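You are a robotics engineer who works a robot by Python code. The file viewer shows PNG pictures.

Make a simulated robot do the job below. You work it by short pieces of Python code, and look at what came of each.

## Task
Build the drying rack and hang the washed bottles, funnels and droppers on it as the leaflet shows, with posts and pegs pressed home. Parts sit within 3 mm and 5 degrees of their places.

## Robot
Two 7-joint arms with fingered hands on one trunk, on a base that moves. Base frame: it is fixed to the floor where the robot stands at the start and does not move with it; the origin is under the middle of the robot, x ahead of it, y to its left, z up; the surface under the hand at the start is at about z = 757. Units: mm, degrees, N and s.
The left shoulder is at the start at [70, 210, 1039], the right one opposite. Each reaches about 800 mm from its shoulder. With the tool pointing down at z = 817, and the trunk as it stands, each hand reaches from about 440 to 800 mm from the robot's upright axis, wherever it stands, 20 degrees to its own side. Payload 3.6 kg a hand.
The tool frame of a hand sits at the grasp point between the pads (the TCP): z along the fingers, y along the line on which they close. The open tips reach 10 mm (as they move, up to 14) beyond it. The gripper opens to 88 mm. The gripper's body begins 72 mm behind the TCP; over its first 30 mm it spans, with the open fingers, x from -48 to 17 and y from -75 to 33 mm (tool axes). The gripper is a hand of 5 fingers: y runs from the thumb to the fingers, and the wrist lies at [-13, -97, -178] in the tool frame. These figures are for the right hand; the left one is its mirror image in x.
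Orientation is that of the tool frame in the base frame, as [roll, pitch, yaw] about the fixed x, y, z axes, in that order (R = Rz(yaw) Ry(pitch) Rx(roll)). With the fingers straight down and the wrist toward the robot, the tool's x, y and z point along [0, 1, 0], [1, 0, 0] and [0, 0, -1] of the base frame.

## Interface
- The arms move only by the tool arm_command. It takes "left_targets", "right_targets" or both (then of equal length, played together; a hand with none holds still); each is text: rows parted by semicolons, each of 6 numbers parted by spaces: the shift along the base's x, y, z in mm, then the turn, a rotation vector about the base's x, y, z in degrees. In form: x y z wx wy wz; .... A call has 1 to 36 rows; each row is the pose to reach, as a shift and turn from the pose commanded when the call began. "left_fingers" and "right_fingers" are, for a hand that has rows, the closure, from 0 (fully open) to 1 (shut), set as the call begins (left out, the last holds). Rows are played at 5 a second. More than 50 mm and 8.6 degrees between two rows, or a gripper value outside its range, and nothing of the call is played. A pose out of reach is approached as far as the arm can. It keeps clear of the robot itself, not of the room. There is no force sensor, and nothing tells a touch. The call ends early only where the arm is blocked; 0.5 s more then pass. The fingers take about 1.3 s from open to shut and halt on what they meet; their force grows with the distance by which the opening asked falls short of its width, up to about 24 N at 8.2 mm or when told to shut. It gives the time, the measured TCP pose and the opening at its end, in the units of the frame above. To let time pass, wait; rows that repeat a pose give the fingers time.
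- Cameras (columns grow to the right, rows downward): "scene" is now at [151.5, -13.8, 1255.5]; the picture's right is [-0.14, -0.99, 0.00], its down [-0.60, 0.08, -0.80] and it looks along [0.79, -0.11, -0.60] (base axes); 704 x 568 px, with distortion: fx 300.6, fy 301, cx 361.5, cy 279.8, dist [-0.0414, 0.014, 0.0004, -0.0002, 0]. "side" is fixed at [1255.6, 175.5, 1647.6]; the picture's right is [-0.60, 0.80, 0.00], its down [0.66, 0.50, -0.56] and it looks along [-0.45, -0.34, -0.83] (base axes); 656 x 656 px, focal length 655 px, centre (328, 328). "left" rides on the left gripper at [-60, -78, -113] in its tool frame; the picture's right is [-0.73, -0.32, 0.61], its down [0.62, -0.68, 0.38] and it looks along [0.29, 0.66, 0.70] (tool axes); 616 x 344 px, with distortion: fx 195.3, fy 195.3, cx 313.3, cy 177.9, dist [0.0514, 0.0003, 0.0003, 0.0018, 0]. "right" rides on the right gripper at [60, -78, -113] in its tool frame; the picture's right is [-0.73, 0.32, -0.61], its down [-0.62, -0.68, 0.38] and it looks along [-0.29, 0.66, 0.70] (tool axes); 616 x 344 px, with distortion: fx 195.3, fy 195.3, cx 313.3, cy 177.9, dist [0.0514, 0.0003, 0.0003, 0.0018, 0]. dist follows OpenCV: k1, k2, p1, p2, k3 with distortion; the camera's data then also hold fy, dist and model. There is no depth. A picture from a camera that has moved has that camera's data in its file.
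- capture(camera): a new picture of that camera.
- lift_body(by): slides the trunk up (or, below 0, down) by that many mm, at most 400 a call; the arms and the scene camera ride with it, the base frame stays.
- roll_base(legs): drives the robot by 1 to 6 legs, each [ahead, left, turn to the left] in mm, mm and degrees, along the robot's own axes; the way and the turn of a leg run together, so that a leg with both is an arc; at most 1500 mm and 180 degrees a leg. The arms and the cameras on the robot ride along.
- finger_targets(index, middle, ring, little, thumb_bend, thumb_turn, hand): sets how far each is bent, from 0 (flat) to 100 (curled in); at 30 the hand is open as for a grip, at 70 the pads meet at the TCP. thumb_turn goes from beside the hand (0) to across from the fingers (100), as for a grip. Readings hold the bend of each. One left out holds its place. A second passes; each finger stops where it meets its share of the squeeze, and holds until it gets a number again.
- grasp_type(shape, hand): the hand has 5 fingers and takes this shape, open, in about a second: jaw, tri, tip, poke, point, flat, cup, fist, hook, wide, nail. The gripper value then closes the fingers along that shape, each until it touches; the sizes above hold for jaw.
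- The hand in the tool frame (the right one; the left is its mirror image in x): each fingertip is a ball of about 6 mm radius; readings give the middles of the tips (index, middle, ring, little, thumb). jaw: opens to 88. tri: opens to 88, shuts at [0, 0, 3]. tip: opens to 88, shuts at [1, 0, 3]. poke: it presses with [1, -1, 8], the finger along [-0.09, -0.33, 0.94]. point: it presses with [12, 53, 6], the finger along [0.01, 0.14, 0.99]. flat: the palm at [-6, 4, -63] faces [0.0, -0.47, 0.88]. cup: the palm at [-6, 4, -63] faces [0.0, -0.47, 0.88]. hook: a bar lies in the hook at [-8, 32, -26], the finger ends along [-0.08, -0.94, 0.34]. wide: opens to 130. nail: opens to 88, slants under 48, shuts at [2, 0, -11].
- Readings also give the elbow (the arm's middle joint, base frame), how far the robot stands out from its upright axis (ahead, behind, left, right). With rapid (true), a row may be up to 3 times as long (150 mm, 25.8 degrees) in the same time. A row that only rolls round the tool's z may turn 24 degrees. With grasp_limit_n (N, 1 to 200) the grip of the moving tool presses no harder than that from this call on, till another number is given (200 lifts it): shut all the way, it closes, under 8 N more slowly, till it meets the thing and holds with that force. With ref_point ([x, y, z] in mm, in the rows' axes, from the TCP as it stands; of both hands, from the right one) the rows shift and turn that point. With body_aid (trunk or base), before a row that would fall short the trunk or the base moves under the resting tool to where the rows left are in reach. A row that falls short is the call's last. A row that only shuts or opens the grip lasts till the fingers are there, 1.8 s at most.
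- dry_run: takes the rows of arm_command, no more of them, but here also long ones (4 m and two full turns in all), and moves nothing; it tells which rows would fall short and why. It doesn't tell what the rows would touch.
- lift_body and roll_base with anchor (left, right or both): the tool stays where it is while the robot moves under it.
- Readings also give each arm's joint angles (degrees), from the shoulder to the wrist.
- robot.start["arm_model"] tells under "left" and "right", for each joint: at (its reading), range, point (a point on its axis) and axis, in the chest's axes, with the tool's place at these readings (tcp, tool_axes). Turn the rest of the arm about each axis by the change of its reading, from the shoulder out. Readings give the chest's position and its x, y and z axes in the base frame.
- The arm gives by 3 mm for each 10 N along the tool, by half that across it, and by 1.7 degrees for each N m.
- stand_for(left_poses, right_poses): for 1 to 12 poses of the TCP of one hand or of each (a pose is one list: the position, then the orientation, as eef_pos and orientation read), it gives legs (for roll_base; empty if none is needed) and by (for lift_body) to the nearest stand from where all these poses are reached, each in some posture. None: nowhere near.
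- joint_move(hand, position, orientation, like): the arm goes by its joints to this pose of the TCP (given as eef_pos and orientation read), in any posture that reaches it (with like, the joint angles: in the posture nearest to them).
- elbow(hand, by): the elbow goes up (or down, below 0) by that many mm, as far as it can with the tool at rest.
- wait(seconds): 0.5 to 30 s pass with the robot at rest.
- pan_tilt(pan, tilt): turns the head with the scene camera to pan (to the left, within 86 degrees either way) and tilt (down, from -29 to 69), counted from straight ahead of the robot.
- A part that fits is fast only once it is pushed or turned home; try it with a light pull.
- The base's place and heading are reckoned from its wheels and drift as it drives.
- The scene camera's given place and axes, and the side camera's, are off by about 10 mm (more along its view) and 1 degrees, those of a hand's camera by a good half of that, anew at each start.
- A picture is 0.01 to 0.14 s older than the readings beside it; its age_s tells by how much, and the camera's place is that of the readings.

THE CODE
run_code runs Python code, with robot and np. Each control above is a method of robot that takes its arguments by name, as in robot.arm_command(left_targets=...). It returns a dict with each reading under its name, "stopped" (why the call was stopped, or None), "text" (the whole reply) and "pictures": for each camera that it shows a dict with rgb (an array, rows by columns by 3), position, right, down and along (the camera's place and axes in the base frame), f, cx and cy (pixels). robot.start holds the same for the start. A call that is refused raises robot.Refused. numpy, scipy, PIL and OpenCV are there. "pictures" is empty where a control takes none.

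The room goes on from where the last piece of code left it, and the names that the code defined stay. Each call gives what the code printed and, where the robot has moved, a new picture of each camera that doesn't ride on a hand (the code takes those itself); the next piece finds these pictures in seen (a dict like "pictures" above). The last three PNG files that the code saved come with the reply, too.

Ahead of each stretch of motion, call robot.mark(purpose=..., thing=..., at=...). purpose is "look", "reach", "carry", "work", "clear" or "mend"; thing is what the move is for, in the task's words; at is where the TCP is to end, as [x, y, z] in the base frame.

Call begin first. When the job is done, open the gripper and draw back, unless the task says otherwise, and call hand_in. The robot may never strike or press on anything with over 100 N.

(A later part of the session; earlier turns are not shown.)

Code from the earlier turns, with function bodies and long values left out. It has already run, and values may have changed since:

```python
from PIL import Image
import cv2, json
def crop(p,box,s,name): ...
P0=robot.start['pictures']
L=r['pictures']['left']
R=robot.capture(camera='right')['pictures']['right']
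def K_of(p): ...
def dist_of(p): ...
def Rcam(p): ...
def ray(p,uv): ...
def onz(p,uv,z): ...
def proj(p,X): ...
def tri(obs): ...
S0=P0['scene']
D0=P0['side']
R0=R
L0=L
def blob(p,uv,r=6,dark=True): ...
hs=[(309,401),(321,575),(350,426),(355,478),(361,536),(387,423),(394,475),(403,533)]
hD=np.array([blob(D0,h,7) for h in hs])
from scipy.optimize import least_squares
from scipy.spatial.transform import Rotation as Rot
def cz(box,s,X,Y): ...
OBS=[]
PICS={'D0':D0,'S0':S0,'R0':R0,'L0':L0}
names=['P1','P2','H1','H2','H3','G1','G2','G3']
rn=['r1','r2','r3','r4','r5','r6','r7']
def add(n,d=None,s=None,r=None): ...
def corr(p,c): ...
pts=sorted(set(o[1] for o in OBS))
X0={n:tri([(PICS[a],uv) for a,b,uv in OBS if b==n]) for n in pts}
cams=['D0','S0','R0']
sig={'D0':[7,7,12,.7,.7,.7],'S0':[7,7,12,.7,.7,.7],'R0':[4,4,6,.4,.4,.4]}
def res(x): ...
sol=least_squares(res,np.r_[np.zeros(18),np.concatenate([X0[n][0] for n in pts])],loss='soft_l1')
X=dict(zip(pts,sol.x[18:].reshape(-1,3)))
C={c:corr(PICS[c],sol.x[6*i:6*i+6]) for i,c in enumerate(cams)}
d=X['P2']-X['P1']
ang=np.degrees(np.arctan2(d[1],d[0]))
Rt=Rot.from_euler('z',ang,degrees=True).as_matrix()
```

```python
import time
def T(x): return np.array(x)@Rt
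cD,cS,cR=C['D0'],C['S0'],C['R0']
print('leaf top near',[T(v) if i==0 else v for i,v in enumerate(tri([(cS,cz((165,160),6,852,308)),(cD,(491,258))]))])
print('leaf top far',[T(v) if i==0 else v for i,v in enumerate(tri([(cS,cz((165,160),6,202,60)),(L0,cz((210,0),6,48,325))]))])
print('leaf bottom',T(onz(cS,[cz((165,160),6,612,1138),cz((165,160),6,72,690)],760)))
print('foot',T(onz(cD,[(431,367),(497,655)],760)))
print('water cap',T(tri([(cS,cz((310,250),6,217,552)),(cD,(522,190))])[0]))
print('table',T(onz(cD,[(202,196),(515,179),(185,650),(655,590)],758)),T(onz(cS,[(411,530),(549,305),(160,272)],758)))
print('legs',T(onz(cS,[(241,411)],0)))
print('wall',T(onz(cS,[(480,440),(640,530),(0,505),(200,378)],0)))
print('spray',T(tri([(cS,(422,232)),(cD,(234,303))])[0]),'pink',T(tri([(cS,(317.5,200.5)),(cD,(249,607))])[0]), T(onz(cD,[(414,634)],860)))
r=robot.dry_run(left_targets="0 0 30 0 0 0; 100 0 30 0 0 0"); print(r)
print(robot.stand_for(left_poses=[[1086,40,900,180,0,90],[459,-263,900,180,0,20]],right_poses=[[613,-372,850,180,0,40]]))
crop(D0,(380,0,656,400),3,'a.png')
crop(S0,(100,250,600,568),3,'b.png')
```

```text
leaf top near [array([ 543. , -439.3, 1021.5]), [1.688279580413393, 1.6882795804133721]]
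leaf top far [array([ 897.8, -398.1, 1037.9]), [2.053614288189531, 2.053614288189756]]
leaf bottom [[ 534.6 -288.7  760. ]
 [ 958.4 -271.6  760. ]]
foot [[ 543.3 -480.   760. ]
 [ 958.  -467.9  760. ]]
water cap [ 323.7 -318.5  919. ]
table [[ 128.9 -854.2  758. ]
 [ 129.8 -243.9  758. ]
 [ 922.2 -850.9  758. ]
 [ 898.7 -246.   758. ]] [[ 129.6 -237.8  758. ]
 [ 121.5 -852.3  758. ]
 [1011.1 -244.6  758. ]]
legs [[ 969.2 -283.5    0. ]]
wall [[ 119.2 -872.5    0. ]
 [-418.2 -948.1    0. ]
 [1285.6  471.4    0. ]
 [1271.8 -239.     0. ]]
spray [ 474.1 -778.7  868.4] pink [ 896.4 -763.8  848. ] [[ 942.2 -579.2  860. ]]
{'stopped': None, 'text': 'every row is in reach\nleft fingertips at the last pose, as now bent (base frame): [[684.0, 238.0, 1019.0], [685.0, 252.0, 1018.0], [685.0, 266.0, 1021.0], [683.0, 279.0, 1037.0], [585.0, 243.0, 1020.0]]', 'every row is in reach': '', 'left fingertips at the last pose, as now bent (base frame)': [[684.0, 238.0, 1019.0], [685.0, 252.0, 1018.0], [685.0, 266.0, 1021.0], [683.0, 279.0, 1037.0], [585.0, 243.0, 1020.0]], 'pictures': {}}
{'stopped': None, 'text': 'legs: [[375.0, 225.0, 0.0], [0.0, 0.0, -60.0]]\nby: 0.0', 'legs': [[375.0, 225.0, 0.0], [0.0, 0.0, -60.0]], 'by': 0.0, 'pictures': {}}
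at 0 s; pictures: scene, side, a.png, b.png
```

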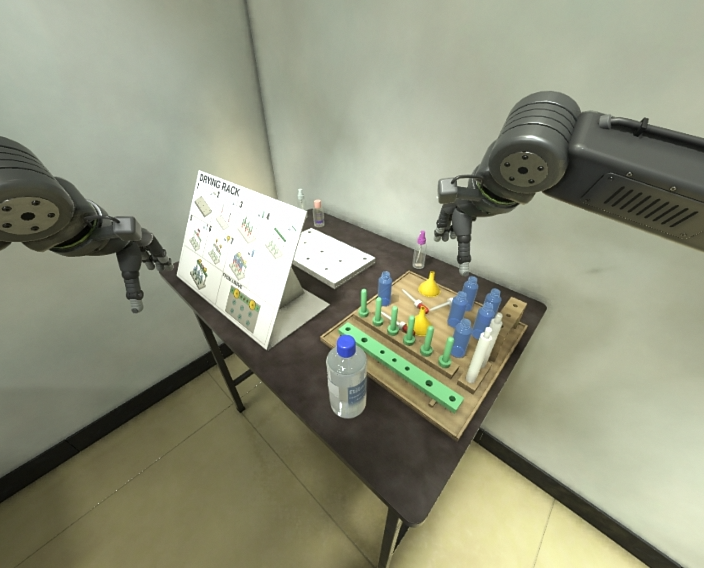

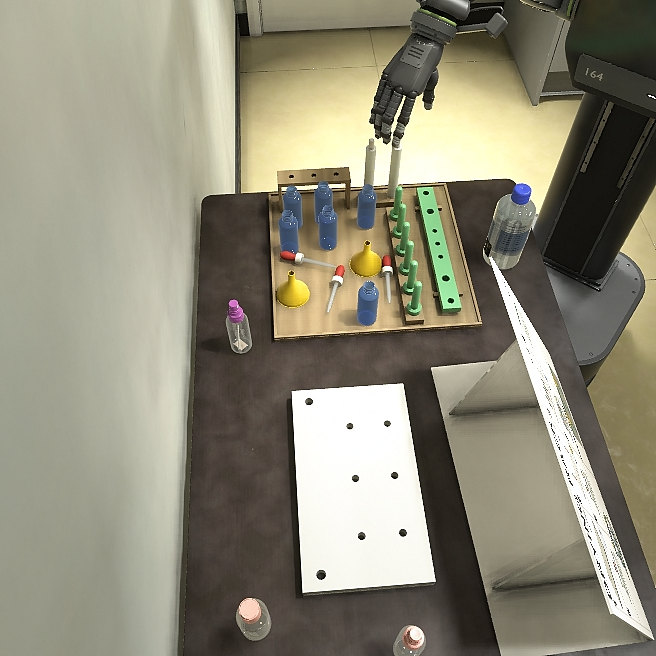

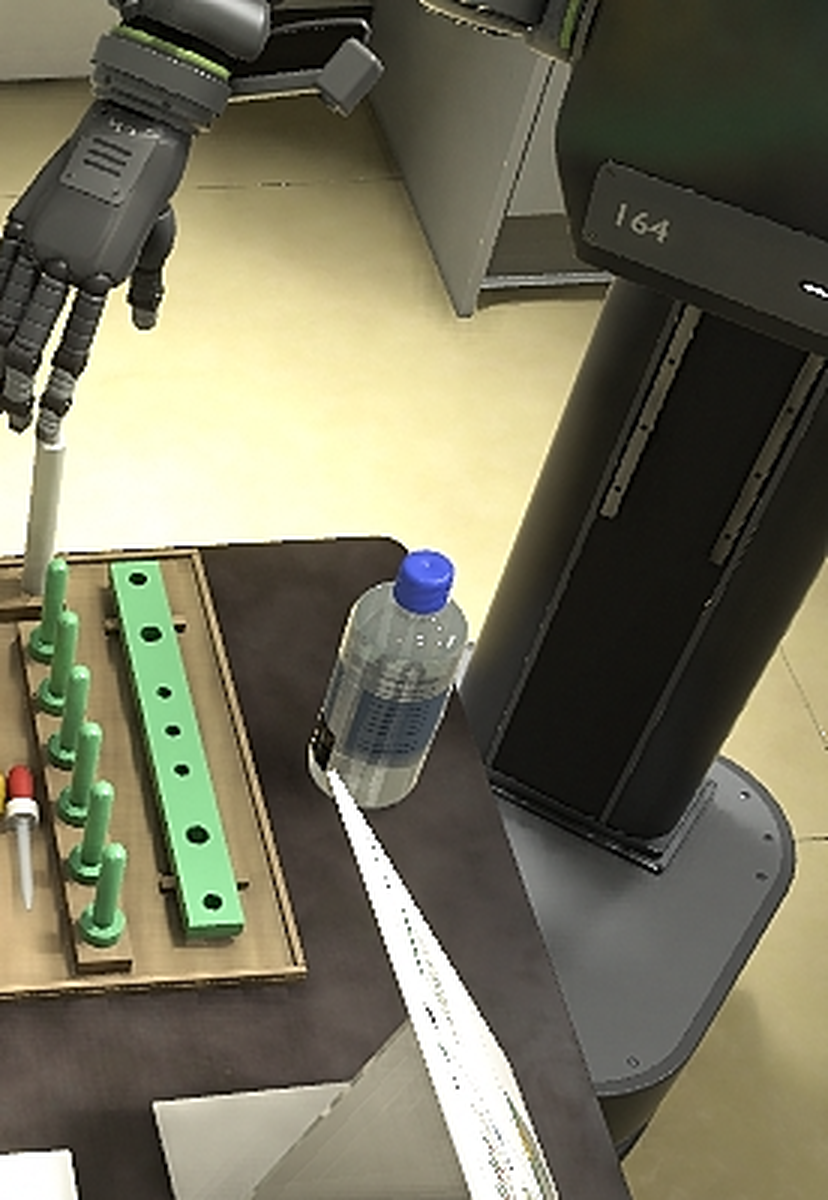

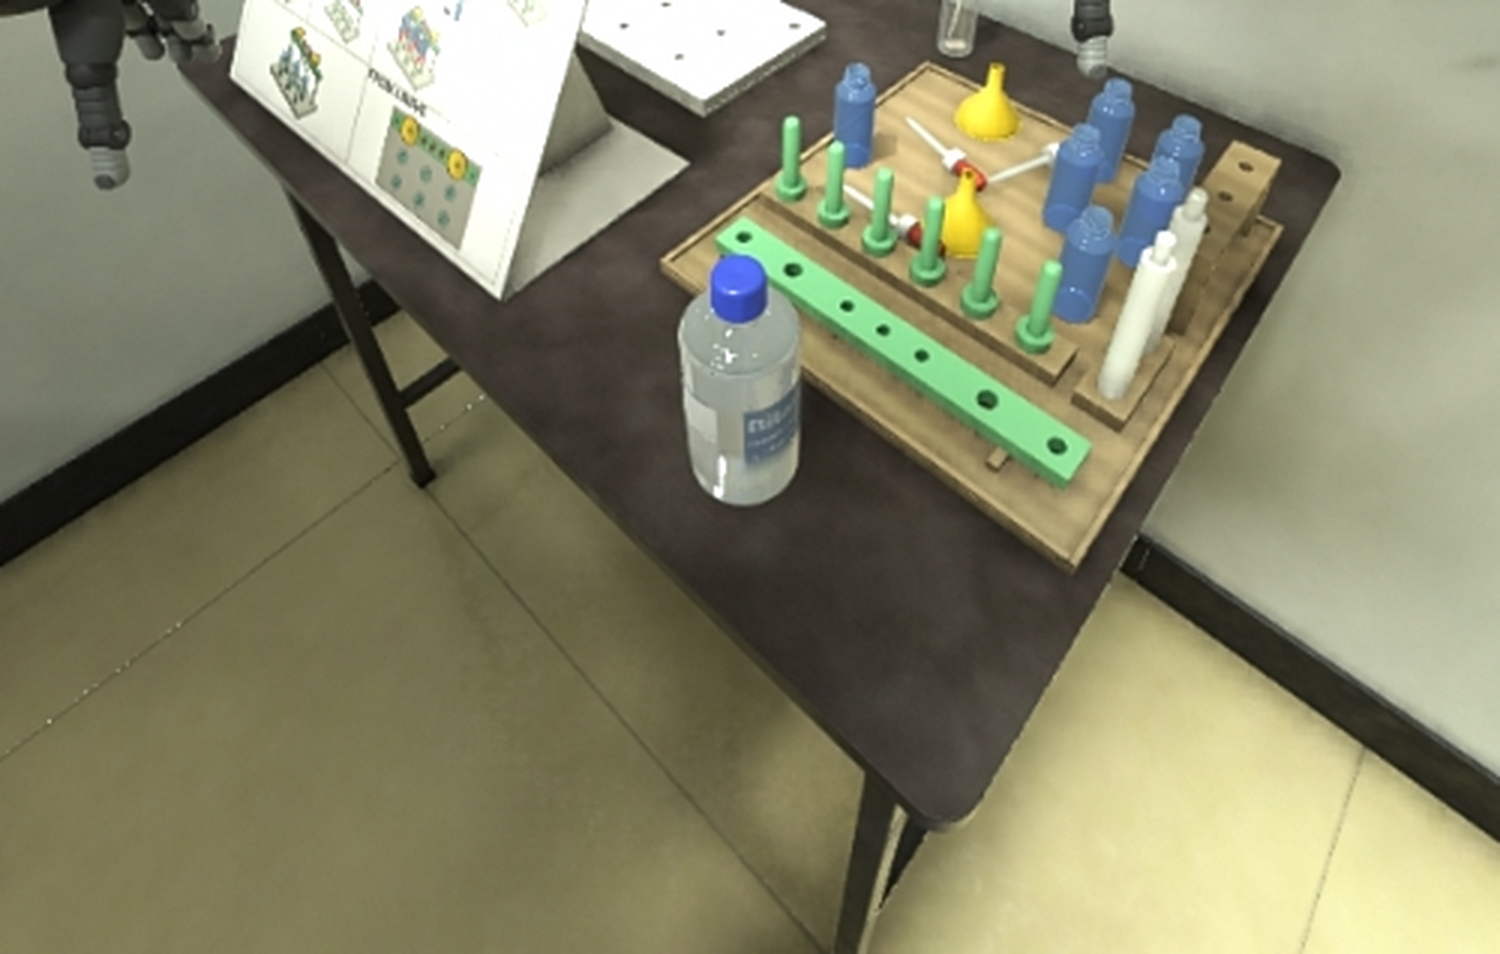

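```python
AM=robot.start['arm_model']
def rotm(ax,deg):
    ax=np.asarray(ax,float); ax=ax/np.linalg.norm(ax); t=np.radians(deg); Kx=np.array([[0,-ax[2],ax[1]],[ax[2],0,-ax[0]],[-ax[1],ax[0],0]])
    return np.eye(3)+np.sin(t)*Kx+(1-np.cos(t))*Kx@Kx
def Rz(d): return rotm([0,0,1],d)
def Ry(d): return rotm([0,1,0],d)
def Rx(d): return rotm([1,0,0],d)
ARM={}
for h in ('left','right'):
    m=AM[h]; ta=np.array(m['tool_axes']).T; u,s,vt=np.linalg.svd(ta)
    ARM[h]=dict(at=np.array(m['at']),lo=np.array(m['range'])[:,0],hi=np.array(m['range'])[:,1],pt=np.array(m['point']),ax=np.array([a/np.linalg.norm(a) for a in np.array(m['axis'])]),tcp=np.array(m['tcp']),R=u@vt)
def fk(h,q):
    A=ARM[h];Rr=np.eye(3);t=np.zeros(3);P=[];AX=[]
    for i in range(7):
        P.append(Rr@A['pt'][i]+t);AX.append(Rr@A['ax'][i])
        Ri=rotm(A['ax'][i],q[i]-A['at'][i]); t=Rr@(A['pt'][i]-Ri@A['pt'][i])+t; Rr=Rr@Ri
    return Rr@A['tcp']+t,Rr@A['R'],np.array(P),np.array(AX)
def jac(p,P,AX): return np.r_[np.cross(AX,p-P).T,AX.T*200]
def ik_step(h,q,pd,Rd,null=None,it=30):
    q=np.array(q,float);A=ARM[h]
    for k in range(it):
        p,Rm,P,AX=fk(h,q); e=np.r_[pd-p,Rot.from_matrix(Rd@Rm.T).as_rotvec()*200]
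        if np.linalg.norm(e)<0.3: return q,True
        J=jac(p,P,AX); free=np.ones(7,bool)
        for _ in range(3):
            Jf=J*free; dq=np.degrees(Jf.T@np.linalg.solve(Jf@Jf.T+np.eye(6)*25,e))
            bad=((q+dq>A['hi'])&(q>=A['hi']-1e-6))|((q+dq<A['lo'])&(q<=A['lo']+1e-6))
            if not (bad&free).any(): break
            free&=~bad
        dq*=min(1,20/np.abs(dq).max()); q=np.clip(q+dq,A['lo'],A['hi'])
    return q,False
def selfmotion(h,q,pd,Rd,step=6):
    A=ARM[h];out=[q]
    for sg in (1,-1):
        qq=q.copy();prev=None;l=[]
        for k in range(70):
            p,Rm,P,AX=fk(h,qq); n=np.linalg.svd(jac(p,P,AX))[2][-1]
            if prev is None: n=n*sg*np.sign(n[2])
            elif n@prev<0: n=-n
            prev=n; q2=qq+n*step
            if (q2>A['hi']).any() or (q2<A['lo']).any(): break
            qq,ok=ik_step(h,q2,pd,Rd,it=5)
            if not ok: break
            l.append(qq)
        out=out+l if sg==1 else l[::-1]+out
    return out
RDOWN=np.array([[0,1,0],[1,0,0],[0,0,-1.]])
def Rd_(yaw): return Rz(yaw)@RDOWN
for h in ARM:
    P=ARM[h]['pt'];print(np.linalg.norm(P[3]-P[1]),np.linalg.norm(P[5]-P[3]),np.linalg.norm(P[5]-P[1]), ARM[h]['R'].T@(P[6]-ARM[h]['tcp']), ARM[h]['R'].T@ARM[h]['ax'][6]*100)
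    q=ARM[h]['at'].copy();q[3]=2;P=fk(h,q)[2];print(np.linalg.norm(P[5]-P[1]))
    q=np.zeros(7);print(fk(h,q))
# W frame: x toward the wall, y along the table
def leafd(Pn):
    Pn=np.atleast_2d(Pn); o=np.array([288,535,760.]);e1=np.array([-12,425,0.]);e2=np.array([149,4,263.])
    l1,l2=np.linalg.norm(e1),np.linalg.norm(e2);e1=e1/l1;e2=e2/l2
    a=np.clip((Pn-o)@e1,0,l1);b=np.clip((Pn-o)@e2,0,l2)
    return np.linalg.norm(Pn-o-a[:,None]*e1-b[:,None]*e2,axis=1)
def armclear(Pw):
    s=np.linspace(0,1,12)[:,None]
    return min((leafd(Pw[3]*(1-s)+Pw[5]*s)-58).min(),leafd(Pw[5])[0]-68,(leafd(Pw[1]*(1-s)+Pw[3]*s)-60).min())
def study(h,stand,p,Rm,verbose=True):
    c=np.array([stand[0],stand[1],stand[3]]);Rc=Rz(stand[2])
    pd=Rc.T@(np.array(p)-c);Rd=Rc.T@Rm
    q,ok=ik_step(h,ARM[h]['at'],pd,Rd,it=80)
    if not ok: return None
    qs=selfmotion(h,q,pd,Rd);o=[]
    for q in qs:
        Pw=fk(h,q)[2]@Rc.T+c;o.append((armclear(Pw),Pw[3],q))
    return o
for stand in [(100,480,0,1300),(130,480,0,1380),(100,520,-15,1330)]:
    print(stand)
    for nm,p,yaw in [('G1',(565,643,835),-90),('G3',(565,804,835),-90),('G3',(565,804,835),-60),('H3',(620,804,835),-70),('P2',(677,850,885),-45),('P2',(677,850,885),0),('post',(541,175,885),-60),('k1',(495,230,835),-70)]:
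        o=study('left',stand,p,Rd_(yaw))
        print(nm,yaw,None if o is None else [(int(a),int(b[2])) for a,b,q in o[::max(1,len(o)//7)]])
```

```text
308.1154653697214 292.70854104381715 391.59127926959763 [  12.6  -63.7 -134. ] [  0.  -60.2 -79.9]
598.9215267937124
(array([  39.6,  197.7, -798.2]), array([[ 0. ,  0.8, -0.6],
       [ 1. , -0. ,  0. ],
       [ 0. , -0.6, -0.8]]), array([[  67.2,  142.2,    0.3],
       [  67.3,  210.2,    0.3],
       [  67.5,  210.2,  -91.7],
       [  97.2,  210.2, -306.4],
       [  68.3,  210.2, -399.6],
       [  68.9,  210.3, -597.7],
       [  69. ,  210.3, -652.7]]), array([[ 0., -1., -0.],
       [ 1., -0.,  0.],
       [-0., -0.,  1.],
       [-0., -1., -0.],
       [-0., -0.,  1.],
       [-0., -1., -0.],
       [-0., -0.,  1.]]))
308.1324552850608 292.68816170115247 391.5893895396043 [ -12.7  -63.8 -133.9] [ 0.  60.2 79.9]
598.9223822566441
(array([  39.8, -197.8, -798.1]), array([[ 0. ,  0.8, -0.6],
       [ 1. ,  0. ,  0. ],
       [ 0. , -0.6, -0.8]]), array([[  67.2, -142.5,    0.3],
       [  67.2, -210.4,    0.3],
       [  67.5, -210.4,  -91.8],
       [  97.1, -210.4, -306.4],
       [  68.3, -210.5, -399.7],
       [  68.8, -210.5, -597.7],
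       [  69. , -210.5, -652.7]]), array([[ 0., -1., -0.],
       [-1.,  0., -0.],
       [ 0., -0., -1.],
       [-0., -1., -0.],
       [ 0.,  0., -1.],
       [-0., -1., -0.],
       [ 0.,  0., -1.]]))
(100, 480, 0, 1300)
G1 -90 [(58, 1238), (50, 1220), (40, 1197), (25, 1172), (9, 1144), (-9, 1114), (-28, 1084), (-44, 1055)]
G3 -90 [(45, 1226), (38, 1213), (31, 1199), (22, 1184), (14, 1169), (5, 1152), (-3, 1134), (-12, 1115), (-22, 1096)]
G3 -60 [(13, 1235), (5, 1216), (-2, 1193), (-10, 1168), (-22, 1137), (-36, 1099), (-49, 1060)]
H3 -70 [(48, 1207), (39, 1191), (28, 1173), (15, 1152), (2, 1131), (-10, 1108), (-21, 1087), (-30, 1070)]
P2 -45 [(86, 1234), (75, 1214), (62, 1191), (46, 1165), (30, 1137), (12, 1110), (0, 1089)]
P2 0 [(84, 1285), (67, 1236), (37, 1171), (-2, 1091), (-32, 1036), (-16, 1064), (52, 1152), (89, 1254)]
post -60 None
k1 -70 [(66, 1190), (47, 1165), (30, 1140), (14, 1115), (7, 1093), (12, 1075), (25, 1063), (40, 1056)]
(130, 480, 0, 1380)
G1 -90 [(63, 1251), (57, 1236), (48, 1218), (36, 1197), (22, 1174), (7, 1150), (-6, 1127), (-17, 1107), (-25, 1094)]
G3 -90 [(53, 1241), (48, 1231), (42, 1221), (36, 1209), (29, 1197), (22, 1183), (14, 1170), (7, 1156), (2, 1143)]
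G3 -60 [(17, 1247), (11, 1231), (3, 1211), (-5, 1186), (-15, 1157), (-26, 1127), (-35, 1103)]
H3 -70 [(60, 1224), (50, 1210), (41, 1193), (30, 1176), (20, 1158), (13, 1144), (11, 1136)]
P2 -45 [(98, 1253), (80, 1222), (59, 1185), (43, 1154), (46, 1150), (73, 1178), (104, 1224)]
P2 0 [(89, 1311), (85, 1284), (65, 1236), (32, 1164), (4, 1104), (21, 1123), (78, 1204), (89, 1295)]
post -60 None
k1 -70 [(66, 1183), (63, 1179), (61, 1175), (59, 1171), (57, 1167), (56, 1163), (55, 1159), (54, 1156), (54, 1153), (54, 1150), (55, 1148), (56, 1146)]
(100, 520, -15, 1330)
G1 -90 [(72, 1253), (66, 1237), (57, 1216), (43, 1190), (24, 1160), (0, 1125), (-26, 1086), (-45, 1052)]
G3 -90 [(60, 1251), (53, 1238), (46, 1224), (38, 1209), (27, 1191), (14, 1168), (0, 1139), (-16, 1108)]
G3 -60 [(22, 1252), (18, 1242), (13, 1229), (6, 1212), (-3, 1187), (-18, 1147), (-36, 1100), (-50, 1059)]
H3 -70 [(69, 1238), (61, 1225), (52, 1211), (42, 1194), (30, 1174), (14, 1150), (-2, 1122), (-18, 1094), (-29, 1071)]
P2 -45 [(104, 1267), (97, 1252), (87, 1235), (76, 1214), (59, 1186), (37, 1150), (13, 1110), (-5, 1081)]
P2 0 [(89, 1302), (79, 1262), (61, 1217), (17, 1129), (-27, 1044), (-15, 1066), (73, 1170), (89, 1290)]
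post -60 [(117, 1207), (109, 1198), (101, 1188), (93, 1179), (86, 1170), (81, 1162), (77, 1155), (75, 1149)]
k1 -70 [(94, 1228), (80, 1209), (60, 1182), (36, 1152), (15, 1122), (3, 1098), (11, 1081), (32, 1074)]
at 0 s; pictures: none, as the robot has not moved
```

```python
def symm(pa,pb):
    o=cD['position'];a=ray(cD,cz((380,0),3,*pa))[0];b=ray(cD,cz((380,0),3,*pb))[0]
    sa,sb=a[1]/a[0],b[1]/b[0]; dx=-2*o[1]/(sa+sb); return np.array([o[0]+dx,o[1]+sa*dx,o[2]+a[2]/a[0]*dx,o[2]+b[2]/b[0]*dx])
print(symm((610,515),(720,562)),symm((493,765),(635,835)),symm((690,312),(815,365)))
print('base',onz(cD,[cz((380,0),3,*p) for p in [(605,1095),(660,1060),(790,880),(735,760)]],300))
for x in (120,150,180):
    o=cD['position'];a=ray(cD,cz((380,0),3,580,245))[0];print(o+a*(x-o[0])/a[0])
tests=[('G1',(565,643,835),-90),('G3',(565,804,835),-90),('G3',(565,804,835),-110),('G3',(565,804,835),90),('G1',(565,643,835),90),('H3',(620,804,835),-90),('P2',(677,850,885),-45),('post',(541,175,885),-60),('k1',(495,230,835),-80),('rail',(432,306,780),-179.9)]
for stand in [(140,450,0,1330),(140,470,-10,1330),(140,470,-10,1260)]:
    print(stand)
    for nm,p,yaw in tests:
        o=study('left',stand,p,Rd_(yaw))
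        print(nm,yaw,None if o is None else ([(int(a),int(b[2])) for a,b,q in o[::max(1,len(o)//5)]],o[0][2].round(),o[-1][2].round()))
```

```text
[-120.4  -47.5  531.1  531.8] [-246.5  -79.5   77.5   77. ] [-101.9  -47.9  739.9  737. ]
base [[ 232.   182.6  300. ]
 [ 174.5  204.9  300. ]
 [ -66.2  221.7  300. ]
 [-169.2  130.8  300. ]]
[120.  -88.9 904.2]
[150.  -81.9 923.9]
[180.  -74.9 943.7]
(140, 450, 0, 1330)
G1 -90 ([(64, 1250), (53, 1224), (35, 1191), (12, 1152), (-14, 1109), (-37, 1067)], array([  76.,   40., -134.,   80.,  160.,  -25., -110.]), array([ 12.,  25., -18.,  80.,  65., -79., -83.]))
G3 -90 ([(54, 1242), (43, 1223), (32, 1201), (18, 1176), (3, 1148), (-11, 1117)], array([  70.,   52., -130.,   61.,  164.,  -48., -127.]), array([  18.,   41.,  -19.,   61.,   83.,  -81., -104.]))
G3 -110 ([(75, 1235), (65, 1222), (55, 1205), (43, 1188), (30, 1168)], array([  71.,   44., -136.,   52.,  163.,  -60., -140.]), array([  35.,   46.,  -53.,   52.,  100.,  -80., -121.]))
G3 90 ([(52, 1267), (50, 1260), (49, 1253), (47, 1247), (44, 1240), (42, 1233), (39, 1226), (37, 1219)], array([  81.,   35., -145.,   88.,   62.,  -65.,  165.]), array([  65.,   46., -116.,   88.,   48.,  -80.,  155.]))
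G1 90 None
H3 -90 ([(73, 1208), (64, 1196), (54, 1182), (43, 1167), (32, 1152), (22, 1136)], array([  64.,   41., -120.,   39.,  162.,  -60., -126.]), array([  35.,   35.,  -30.,   39.,   85.,  -80., -112.]))
P2 -45 ([(96, 1250), (80, 1223), (61, 1190), (39, 1151), (16, 1114), (5, 1095)], array([  71.,   53., -119.,   55.,  162.,  -33.,  -90.]), array([ 29.,  20.,  24.,  55.,  41., -81., -79.]))
post -60 ([(105, 1195), (83, 1170), (63, 1147), (49, 1127), (46, 1111)], array([  63.,  -22., -116.,   53.,   51.,  -32.,   42.]), array([ 31., -23., -62.,  53.,  16., -50.,   3.]))
k1 -80 ([(94, 1225), (69, 1191), (29, 1140), (-2, 1093), (15, 1065), (56, 1062)], array([  72.,  -22., -142.,   63.,   49.,   -9.,   55.]), array([ 11., -22., -38.,  63.,  16., -57., -45.]))
rail -179.9 None
(140, 470, -10, 1330)
G1 -90 ([(73, 1258), (64, 1235), (47, 1202), (22, 1163), (-12, 1111), (-42, 1057)], array([  75.,   52., -135.,   89.,  162.,  -18., -112.]), array([ -0.,  28.,  -6.,  89.,  64., -78., -81.]))
G3 -90 ([(62, 1255), (51, 1236), (40, 1215), (25, 1188), (4, 1150), (-18, 1103)], array([  66.,   66., -125.,   72.,  163.,  -42., -128.]), array([  -2.,   42.,    1.,   72.,   81.,  -81., -101.]))
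G3 -110 ([(88, 1256), (78, 1240), (65, 1221), (52, 1200), (35, 1175), (15, 1144)], array([  73.,   58., -137.,   65.,  164.,  -52., -141.]), array([  12.,   53.,  -28.,   65.,   96.,  -80., -116.]))
G3 90 ([(52, 1267), (52, 1262), (52, 1255), (52, 1249), (51, 1243), (49, 1237), (47, 1232), (45, 1226)], array([  80.,   47., -144.,   95.,   57.,  -68.,  172.]), array([  60.,   57., -114.,   95.,   46.,  -80.,  162.]))
G1 90 None
H3 -90 ([(91, 1233), (78, 1217), (64, 1197), (47, 1174), (28, 1147), (8, 1118)], array([  63.,   58., -121.,   56.,  164.,  -50., -126.]), array([  15.,   43.,  -12.,   56.,   85.,  -79., -105.]))
P2 -45 ([(103, 1266), (92, 1244), (77, 1217), (53, 1177), (21, 1123), (-5, 1080)], array([  67.,   69., -115.,   67.,  161.,  -27.,  -90.]), array([ 13.,  27.,  28.,  67.,  51., -80., -71.]))
post -60 ([(158, 1254), (124, 1212), (82, 1166), (40, 1124), (24, 1095), (50, 1084)], array([  78.,  -23., -138.,   60.,   52.,  -23.,   76.]), array([ 23., -22., -44.,  60.,   3., -54.,  -3.]))
k1 -80 ([(111, 1243), (95, 1218), (60, 1171), (8, 1110), (-16, 1064), (31, 1050)], array([  77.,  -18., -147.,   69.,   15.,  -12.,   99.]), array([  8., -22., -28.,  69.,  10., -59., -45.]))
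rail -179.9 ([(60, 1137), (58, 1134), (56, 1132), (54, 1129), (53, 1127)], array([  47.,  -23., -112.,   20.,  111.,  -74., -131.]), array([  40.,  -23.,  -76.,   20.,   73.,  -81., -131.]))
(140, 470, -10, 1260)
G1 -90 ([(71, 1247), (59, 1219), (41, 1183), (17, 1145), (-14, 1096), (-55, 1028)], array([  94.,   56., -147.,  102.,  155.,  -18., -101.]), array([  0.,  39., -10., 102.,  72., -78., -68.]))
G3 -90 ([(55, 1242), (42, 1219), (33, 1200), (20, 1179), (0, 1140), (-35, 1070)], array([  93.,   73., -146.,   86.,  157.,  -41., -120.]), array([ -7.,  52.,   2.,  86.,  90., -81., -91.]))
G3 -110 ([(76, 1237), (63, 1216), (52, 1198), (39, 1179), (25, 1157), (5, 1126)], array([  90.,   67., -143.,   80.,  152.,  -53., -130.]), array([   9.,   64.,  -27.,   80.,  103.,  -80., -108.]))
G3 90 ([(52, 1240), (51, 1233), (48, 1226)], array([  91.,   55., -143.,  108.,   58.,  -77.,  168.]), array([  85.,   59., -135.,  108.,   55.,  -81.,  165.]))
G1 90 None
H3 -90 ([(86, 1227), (71, 1207), (57, 1187), (42, 1166), (23, 1141), (0, 1107)], array([  85.,   65., -138.,   72.,  162.,  -48., -120.]), array([ 11.,  54., -15.,  72.,  94., -79., -94.]))
P2 -45 ([(98, 1255), (83, 1228), (71, 1206), (52, 1175), (14, 1112), (-32, 1036)], array([ 100.,   74., -144.,   79.,  158.,  -26.,  -82.]), array([  7.,  40.,  18.,  79.,  65., -79., -56.]))
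post -60 ([(161, 1257), (126, 1207), (78, 1149), (20, 1092), (-35, 1047), (-8, 1021)], array([  94.,  -22., -137.,   72.,   57.,  -24.,   82.]), array([ 23., -23., -42.,  72.,   2., -68.,  -3.]))
k1 -80 ([(118, 1251), (100, 1220), (59, 1152), (-9, 1062), (-43, 996), (25, 982)], array([  93.,  -20., -147.,   83.,   11.,  -14.,  114.]), array([  8., -21., -32.,  83.,   9., -71., -39.]))
rail -179.9 ([(86, 1167), (71, 1151), (54, 1134), (36, 1114), (15, 1093), (-7, 1073)], array([  75.,  -22., -146.,   55.,  157.,  -57., -127.]), array([  52.,   -8.,  -96.,   55.,   95.,  -79., -110.]))
at 0 s; pictures: none, as the robot has not moved
```

```python
import itertools
def study(h,stand,p,Rm,seeds=None):
    c=np.array([stand[0],stand[1],stand[3]]);Rc=Rz(stand[2])
    pd=Rc.T@(np.array(p)-c);Rd=Rc.T@Rm
    for s in (seeds or [[60,40,-90,70,110,-50,-100],[60,0,-90,70,40,-40,20],ARM[h]['at']]):
        q,ok=ik_step(h,np.array(s,float),pd,Rd,it=60)
        if ok: break
    if not ok: return None
    qs=selfmotion(h,q,pd,Rd,step=12);o=[]
    for q in qs:
        Pw=fk(h,q)[2]@Rc.T+c;o.append((armclear(Pw),Pw[3],q))
    return o
tests=[('left','G1',(565,643,835),-90),('left','G3',(565,804,835),-90),('left','P2',(677,850,885),-60),('left','post',(541,175,885),-70),('left','k1',(495,230,835),-90),('left','rail',(432,306,780),-179.9),('right','d3',(677,312,772),70),('right','f2',(692,383,810),20),('right','b1',(550,229,849),10)]
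t0=time.time()
for st in itertools.product((180,230),(440,490),(0,-15),(1290,1350)):
    s=''
    for h,nm,p,yaw in tests:
        o=study(h,st,p,Rd_(yaw))
        if o is None: s+=' %s:--'%nm
        elif h=='left': s+=' %s:%d/%d/%d(e%d)'%(nm,o[0][0],o[len(o)//2][0],min(a[0] for a in o),o[0][2][3])
        else: s+=' %s:(e%d)'%(nm,o[0][2][3])
    print(st,s)
print(time.time()-t0)
```

```text
(180, 440, 0, 1290)  G1:72/27/-50(e96) G3:56/25/-21(e78) P2:107/65/2(e63) post:144/21/-20(e71) k1:114/23/-47(e78) rail:57/32/3(e51) d3:(e66) f2:(e84) b1:(e122)
(180, 440, 0, 1350)  G1:72/29/-34(e84) G3:61/30/-6(e65) P2:113/77/33(e50) post:134/53/34(e59) k1:111/23/-6(e65) rail:-- d3:(e46) f2:(e70) b1:(e111)
(180, 440, -15, 1290)  G1:76/50/-46(e105) G3:65/54/-11(e85) P2:118/99/5(e72) post:202/68/-52(e86) k1:140/46/-59(e91) rail:126/69/1(e70) d3:(e43) f2:(e68) b1:(e113)
(180, 440, -15, 1350)  G1:77/48/-32(e93) G3:68/49/0(e72) P2:123/93/31(e60) post:196/72/-1(e75) k1:133/30/-27(e79) rail:111/57/8(e51) d3:-- f2:(e51) b1:(e102)
(180, 490, 0, 1290)  G1:77/31/-56(e98) G3:64/26/-35(e86) P2:116/65/-16(e73) post:-- k1:80/-13/-37(e66) rail:-- d3:(e65) f2:(e87) b1:(e120)
(180, 490, 0, 1350)  G1:76/32/-39(e87) G3:64/30/-17(e73) P2:121/75/17(e62) post:-- k1:62/18/8(e50) rail:-- d3:(e44) f2:(e73) b1:(e109)
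(180, 490, -15, 1290)  G1:78/50/-56(e108) G3:67/54/-22(e93) P2:124/104/-15(e82) post:175/67/-39(e73) k1:131/45/-57(e81) rail:102/52/-5(e55) d3:(e42) f2:(e72) b1:(e112)
(180, 490, -15, 1350)  G1:78/54/-38(e96) G3:71/49/-14(e81) P2:128/95/11(e72) post:174/77/19(e61) k1:123/49/-19(e68) rail:76/49/35(e28) d3:-- f2:(e56) b1:(e101)
(230, 440, 0, 1290)  G1:77/33/-52(e106) G3:63/34/-22(e89) P2:119/79/0(e77) post:148/14/-43(e80) k1:121/7/-57(e86) rail:92/53/3(e63) d3:(e80) f2:(e95) b1:(e129)
(230, 440, 0, 1350)  G1:78/42/-35(e94) G3:68/37/-11(e76) P2:123/80/18(e66) post:147/33/7(e69) k1:117/12/-24(e74) rail:67/38/19(e42) d3:(e64) f2:(e82) b1:(e117)
(230, 440, -15, 1290)  G1:78/60/-44(e113) G3:68/70/68(e93) P2:120/125/120(e83) post:211/94/-52(e92) k1:148/54/-54(e97) rail:147/98/28(e77) d3:(e64) f2:(e82) b1:(e121)
(230, 440, -15, 1350)  G1:78/63/-27(e101) G3:75/54/-5(e81) P2:133/107/28(e72) post:204/68/-19(e82) k1:144/46/-37(e85) rail:132/77/13(e61) d3:(e43) f2:(e68) b1:(e110)
(230, 490, 0, 1290)  G1:78/35/-55(e108) G3:66/34/-28(e96) P2:127/80/-19(e86) post:65/19/-2(e65) k1:85/-17/-57(e74) rail:-7/-7/-7(e45) d3:(e79) f2:(e98) b1:(e127)
(230, 490, 0, 1350)  G1:78/45/-40(e96) G3:74/42/-16(e84) P2:130/87/8(e75) post:-- k1:74/3/-12(e60) rail:-- d3:(e62) f2:(e85) b1:(e115)
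(230, 490, -15, 1290)  G1:78/58/-52(e116) G3:71/70/-26(e101) P2:121/126/121(e93) post:184/72/-59(e80) k1:141/53/-55(e87) rail:125/80/20(e64) d3:(e63) f2:(e85) b1:(e120)
(230, 490, -15, 1350)  G1:78/70/-34(e104) G3:79/58/-13(e89) P2:138/111/12(e82) post:180/72/0(e69) k1:133/47/-30(e74) rail:104/61/9(e43) d3:(e41) f2:(e71) b1:(e108)
7.6282958984375
at 0 s; pictures: none, as the robot has not moved
```

```python
RW=Rz(ang-90)   # W -> base
ST=dict(robot.start)
def upd(r):
    global ST
    ST.update({k:v for k,v in r.items() if k!='pictures'}); return r
def pose(h,s=None):
    s=s or ST
    return RW.T@np.array(s[h+'_eef_pos'],float), RW.T@Rot.from_euler('xyz',s[h+'_orientation'],degrees=True).as_matrix()
def chest(s=None):
    s=s or ST
    M=np.array(s['chest axes'],float).T; u,_,vt=np.linalg.svd(M)
    return RW.T@np.array(s['chest position'],float), RW.T@(u@vt)
def rv(Ra,Rb): return np.degrees(Rot.from_matrix(Rb@Ra.T).as_rotvec())
def rvm(v): return Rot.from_rotvec(np.radians(v)).as_matrix()
def dense(wps,rad=40):
    # wps: list of (p,R); returns densely sampled path with rounded corners
    Ps=[np.array(w[0],float) for w in wps];Rs=[w[1] for w in wps]
    Ls=[max(np.linalg.norm(Ps[i+1]-Ps[i]),np.linalg.norm(rv(Rs[i],Rs[i+1]))*50/8.6,1e-6) for i in range(len(Ps)-1)]
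    def lin(a,b,t): return a[0]*(1-t)+b[0]*t, rvm(rv(a[1],b[1])*t)@a[1]
    Wp=list(zip(Ps,Rs));out=[Wp[0]]
    rads=rad if np.ndim(rad) else [rad]*(len(Ps)-2)
    for i in range(len(Ls)):
        r0=0 if i==0 else min(rads[i-1],Ls[i]/2,Ls[i-1]/(1.2 if i==1 else 2))
        r1=0 if i==len(Ls)-1 else min(rads[i],Ls[i]/2 if i>0 else Ls[i]/1.2,Ls[i+1]/2)
        t0,t1=r0/Ls[i],1-r1/Ls[i]
        for t in np.linspace(t0,t1,max(2,int(Ls[i]/4)))[1:]: out.append(lin(Wp[i],Wp[i+1],t))
        if r1>0:
            a=lin(Wp[i],Wp[i+1],t1);b=lin(Wp[i+1],Wp[i+2],r1/Ls[i+1])
            for t in np.linspace(0,1,14)[1:]: out.append(lin(lin(a,Wp[i+1],t),lin(Wp[i+1],b,t),t))
    return out
def timed(path,vmax=42,acc=14,vend=None,n=None):
    ds=np.array([max(np.linalg.norm(b[0]-a[0]),np.linalg.norm(rv(a[1],b[1]))*50/8.6,1e-6) for a,b in zip(path[:-1],path[1:])])
    s=np.r_[0,np.cumsum(ds)];g=np.linspace(0,s[-1],400);gm=(g[1:]+g[:-1])/2
    v=np.minimum(vmax,np.minimum(np.sqrt(2*acc*gm),np.sqrt(2*acc*(s[-1]-gm))))
    if vend: v=np.minimum(v,np.sqrt(vend[0]**2+2*acc*np.clip(s[-1]-vend[1]-gm,0,None)))
    t=np.r_[0,np.cumsum(np.diff(g)/v)]
    N=n or max(1,int(np.ceil(t[-1])));si=np.interp(np.linspace(0,t[-1],N+1)[1:],t,g);out=[]
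    for x in si:
        i=min(np.searchsorted(s,x,side='right')-1,len(ds)-1);f=(x-s[i])/ds[i];a,b=path[i],path[i+1]
        out.append((a[0]*(1-f)+b[0]*f,rvm(rv(a[1],b[1])*f)@a[1]))
    return out
def plan(h,wps,rad=40,start=None,**k):
    return timed(dense([start or pose(h)]+list(wps),rad),**k)
def rows(h,seq):
    p0,R0_=pose(h);o=[];last=np.zeros(3)
    for p,Rm in seq:
        w=rv(R0_,Rm);n=np.linalg.norm(w)
        if n>90:
            w2=w*(n-360)/n
            if np.linalg.norm(w2-last)<np.linalg.norm(w-last): w=w2
        last=w;o.append(' '.join('%.2f'%x for x in np.r_[RW@(p-p0),RW@w]))
    return '; '.join(o)
def handpts(h):
    sx=1 if h=='right' else -1
    pts=[([x*sx,y,z],2) for x in(-48,17) for y in(-75,-20,33) for z in(-72,-102)]+[([60*sx,-78,-113],24),([-13*sx,-64,-134],44),([5*sx,40,-40],12),([-36*sx,40,-40],12),([0,-40,-40],14),([0,0,0],14)]
    return np.array([p for p,r in pts],float),np.array([r for p,r in pts],float)
def waterd(Pn):
    Pn=np.atleast_2d(Pn);r=np.linalg.norm(Pn[:,:2]-[318,324],axis=1)
    return np.minimum(np.hypot(np.clip(r-36,0,None),np.clip(Pn[:,2]-890,0,None)),np.hypot(np.clip(r-17,0,None),np.clip(Pn[:,2]-925,0,None)))
def sim(h,seq,q0=None,show=True):
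    c,Rc=chest();q=np.array(ST[h+'_joint angles'] if q0 is None else q0,float);cl=[];hp,hr=handpts(h);fails=[]
    for i,(p,Rm) in enumerate(seq):
        q,ok=ik_step(h,q,Rc.T@(p-c),Rc.T@Rm)
        if not ok: fails.append(i)
        Pw=fk(h,q)[2]@Rc.T+c;H=p+hp@Rm.T
        cl.append((armclear(Pw),(leafd(H)-hr).min(),min((waterd(H)-hr).min(),waterd(Pw[5])[0]-68),min((865-H[:,0]-hr).min(),865-Pw[5][0]-68)))
    cl=np.array(cl)
    if show: print(h,'n',len(seq),'fails',fails,'clear arm/hand/water/wall',cl.min(0).round(),'q',q.round(),'elbow',Pw[3].round())
    return q
def dry(left=None,right=None):
    k={}
    if left: k['left_targets']=rows('left',left)
    if right: k['right_targets']=rows('right',right)
    t=robot.dry_run(**k)['text'];print('DRY:',' | '.join(l for l in t.split('\n') if 'fingertips' not in l))
def rep(hs=('left','right')):
    for h in hs:
        p,Rm=pose(h);print(h,p,'rpy',Rot.from_matrix(Rm@RDOWN.T).as_euler('xyz',degrees=True),'open',ST[h+'_opening'],'q',np.round(ST[h+'_joint angles']),'elbow',(RW.T@np.array(ST[h+'_elbow'])).round())
    print('t',ST['time'],'chest',chest()[0],'stopped',ST['stopped'])
def go(left=None,right=None,lf=None,rf=None,**k):
    n=max(len(left or []),len(right or []))
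    if left: k['left_targets']=rows('left',left+[left[-1]]*(n-len(left)))
    if right: k['right_targets']=rows('right',right+[right[-1]]*(n-len(right)))
    if lf is not None: k['left_fingers']=lf
    if rf is not None: k['right_fingers']=rf
    r=upd(robot.arm_command(**k)); rep([h for h,s in(('left',left),('right',right)) if s]); return r
def mark(purpose,thing,p): robot.mark(purpose=purpose,thing=thing,at=[round(float(x),1) for x in RW@np.array(p,float)])
XW={n:RW.T@X[n] for n in X}
# drive check
h0=90-ang; hF=-10; goal=np.array([220,475.]); mid=goal-200*Rz(hF)[:2,0]
th=np.radians(hF-h0);V=np.array([[np.sin(th),-(1-np.cos(th))],[1-np.cos(th),np.sin(th)]])/th
leg=np.linalg.solve(V,Rz(-h0)[:2,:2]@mid);print(leg,np.degrees(th))
for t in np.linspace(0.01,1,8):
    a=th*t;Vt=np.array([[np.sin(a),-(1-np.cos(a))],[1-np.cos(a),np.sin(a)]])/th
    p=Rz(h0)[:2,:2]@Vt@leg;hd=h0+np.degrees(a);print(p,round(hd),'table leg in robot frame',Rz(-hd)[:2,:2]@(np.array([280,171])-p))
print('cabinet',onz(cD,[(537,105),(583,96),(250,33)],0)@RW)
```

```text
[202.1 494. ] -59.32170947647755
[-2.4  4.8] 49 table leg in robot frame [ 311.2 -102.6]
[-31.   74.6] 40 table leg in robot frame [ 299.5 -127.8]
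[-49.1 147.8] 32 table leg in robot frame [ 291.6 -154.4]
[-56.4 222.8] 24 table leg in robot frame [ 287.6 -182. ]
[-52.6 298.2] 15 table leg in robot frame [ 287.7 -209.8]
[-37.8 372.1] 7 table leg in robot frame [ 291.8 -237.3]
[-12.4 443.2] -2 table leg in robot frame [ 300.  -263.8]
[ 23.  509.7] -10 table leg in robot frame [ 311.9 -289. ]
cabinet [[ -318.7 -1075.3     0. ]
 [ -518.7 -1117.3     0. ]
 [  817.8 -1671.1     0. ]]
at 0 s; pictures: none, as the robot has not moved
```

```python
mark('reach','posts',(499,176,1000))
upd(robot.lift_body(by=290)); rep()
c,Rc=chest()
def rf_(x,y,z): return np.r_[(c+Rc@np.array([x,y,0]))[:2],z]
pl=plan('left',[(rf_(400,110,1170),Rd_(h0-10))]); pr=plan('right',[(rf_(370,-400,1170),Rd_(h0+10))])
n=max(len(pl),len(pr)); pl=plan('left',[pl[-1]],n=n); pr=plan('right',[pr[-1]],n=n)
sim('left',pl);sim('right',pr);dry(pl,pr)
```

```text
left [ 165.2  565.9 1279.7] rpy [-0.   0.2 49.3] open 87.8 q [105.  60. -85. 110.  75. -81.  51.] elbow [-191.  484. 1382.]
right [ 502.9  265.2 1304.9] rpy [-0.1  0.2 49.3] open 87.5 q [115.  55. -92. 110.  79. -81.  56.] elbow [ 503.  -97. 1415.]
t 4.2 chest [   2.4    1.5 1329.8] stopped None
left n 10 fails [] clear arm/hand/water/wall [449. 311. 264. 639.] q [100.  51. -96. 142.  58. -81.  85.] elbow [-141.  494. 1366.]
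right n 10 fails [] clear arm/hand/water/wall [515. 387. 390. 255.] q [ 107.  109. -100.  131.   82.  -62.   13.] elbow [ 388. -332. 1304.]
DRY: every row is in reach
at 4 s; pictures: scene, side
```

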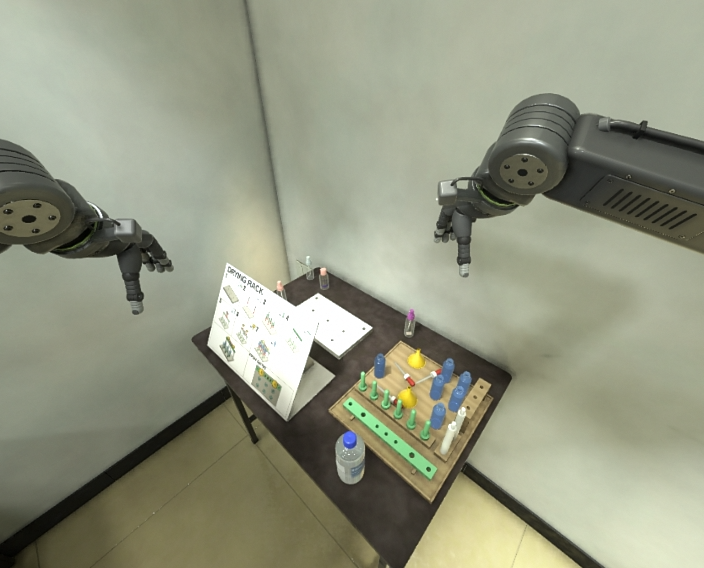

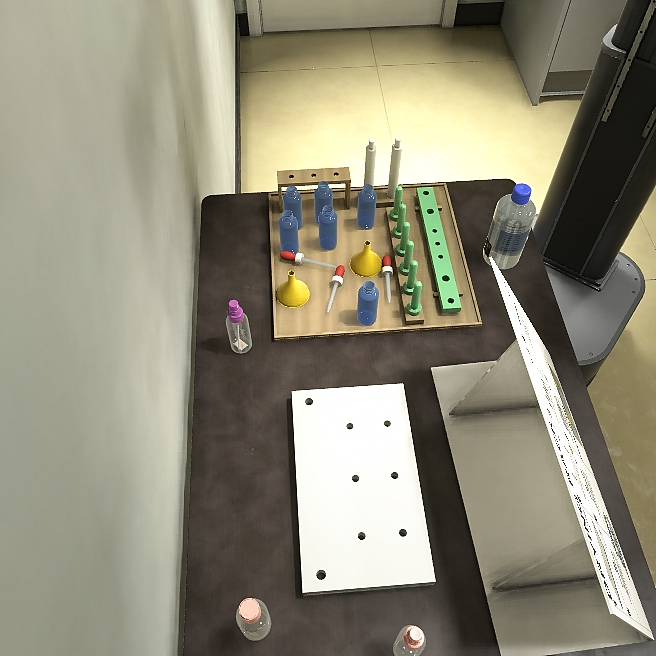

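```python
def toW(p):
    q=dict(p)
    for k in('position','right','down','along'): q[k]=RW.T@np.array(p[k],float)
    return q
PW={}
def snap(cam,name):
    p=toW(robot.capture(camera=cam)['pictures'][cam]);p['cam']=cam
    if cam in('left','right'): p['tool']=pose(cam);p['tips']=np.array(ST[cam+'_fingertips'])
    PW[name]=p;return p
for nm,p,cam in(('D0',D0,'side'),('S0',S0,'scene'),('R0',R0,'right'),('L0',L0,'left')):
    PW[nm]=toW(p);PW[nm]['cam']=cam
    if cam in('left','right'): PW[nm]['tool']=pose(cam,robot.start);PW[nm]['tips']=np.array(robot.start[cam+'_fingertips'])
snap('right','R1');snap('left','L1');snap('scene','S1');snap('side','D1')
pl=plan('left',[(rf_(440,120,1120),Rd_(h0-10))],n=10); pr=plan('right',[(rf_(400,-400,1120),Rd_(h0+10))],n=10)
sim('left',pl);sim('right',pr)
go(pl,pr)
snap('right','R2');snap('left','L2')
mid=goal-260*Rz(hF)[:2,0];leg=np.linalg.solve(V,Rz(-h0)[:2,:2]@mid);print(leg)
upd(robot.roll_base(legs=[[float(leg[0]),float(leg[1]),float(np.degrees(th))]]));rep();print(ST['robot x, y, heading'],ST['stands out'],mid)
```

```text
left n 10 fails [] clear arm/hand/water/wall [391. 255. 222. 621.] q [ 89.  52. -96. 134.  49. -76.  79.] elbow [-144.  496. 1323.]
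right n 10 fails [] clear arm/hand/water/wall [513. 385. 372. 235.] q [ 100.  103. -105.  125.   75.  -51.   17.] elbow [ 411. -314. 1315.]
left [ 198.6  412.5 1119.8] rpy [-0.2  0.  39.4] open 87.8 q [  99.   51. -106.  135.   50.  -72.   83.] elbow [-142.  498. 1352.]
right [ 564.8   41.8 1123.5] rpy [ 0.  -0.4 59.3] open 87.5 q [ 107.  105. -109.  126.   76.  -54.   15.] elbow [ 401. -318. 1301.]
t 7.4 chest [   3.5    1.  1326.7] stopped None
[147.6 525.1]
left [ 420.8  553.6 1121. ] rpy [  0.   -0.  -20.2] open 87.8 q [  99.   51. -106.  135.   50.  -72.   83.] elbow [ 322.  886. 1354.]
right [ 284.7   48.7 1122.7] rpy [ 0.1 -0.3 -0.6] open 87.5 q [ 106.  105. -109.  127.   76.  -54.   16.] elbow [-104.    7. 1302.]
t 11.0 chest [ -33.5  515.5 1327.4] stopped None
[367.9, 362.9, -60.0] [508.0, 267.0, 498.0, 579.0] [-36.1 520.1]
at 11 s; pictures: scene, side
```

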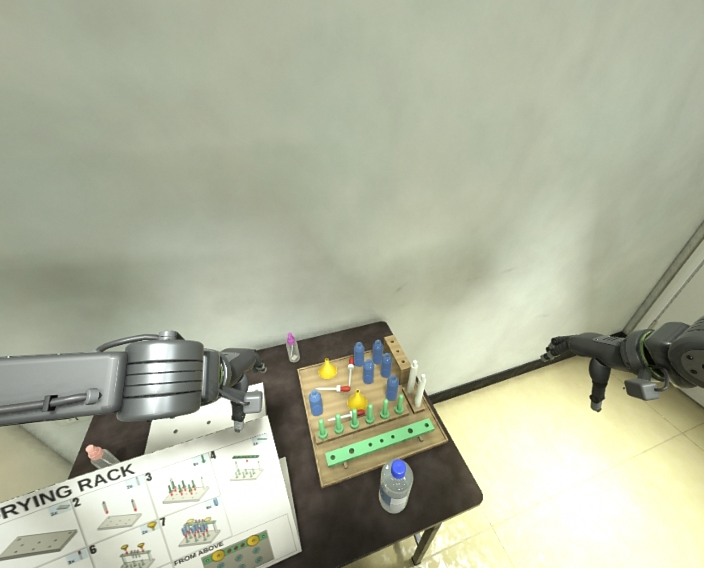

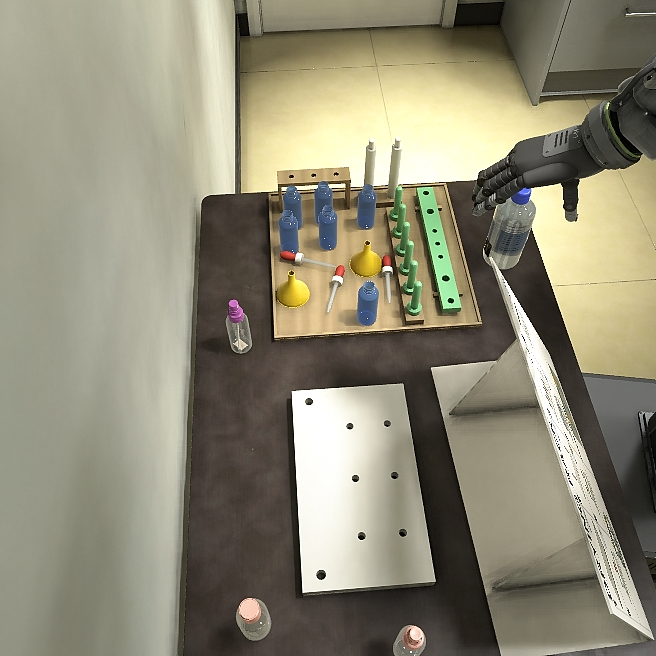

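```python
s=snap('scene','S3');snap('left','L3');snap('right','R3');snap('side','D3')
def over(p,pts,box,sc,name,labels=None,col=(255,0,0)):
    im=Image.fromarray(p['rgb']).crop(box);im=np.array(im.resize((int(im.width*sc),int(im.height*sc)),Image.BICUBIC))
    if len(pts):
        for i,uv in enumerate(proj(p,pts)):
            if np.abs(uv).max()>3000: continue
            x,y=(uv-box[:2]+0.5)*sc;x,y=int(round(x)),int(round(y))
            cv2.drawMarker(im,(x,y),col,cv2.MARKER_CROSS,9,1)
            if labels: cv2.putText(im,labels[i],(x+5,y-5),0,0.4,col,1)
    if name: Image.fromarray(im).save(name)
    return im
over(corr(s,sol.x[6:12]),[XW[n] for n in XW],(130,330,490,568),4,'a.png')
crop(s,(0,410,310,568),5,'b.png')
over(PW['L3'],[XW[n] for n in XW],(0,0,616,344),2,'c.png')
```

```text
at 11 s; pictures: a.png, b.png, c.png
```

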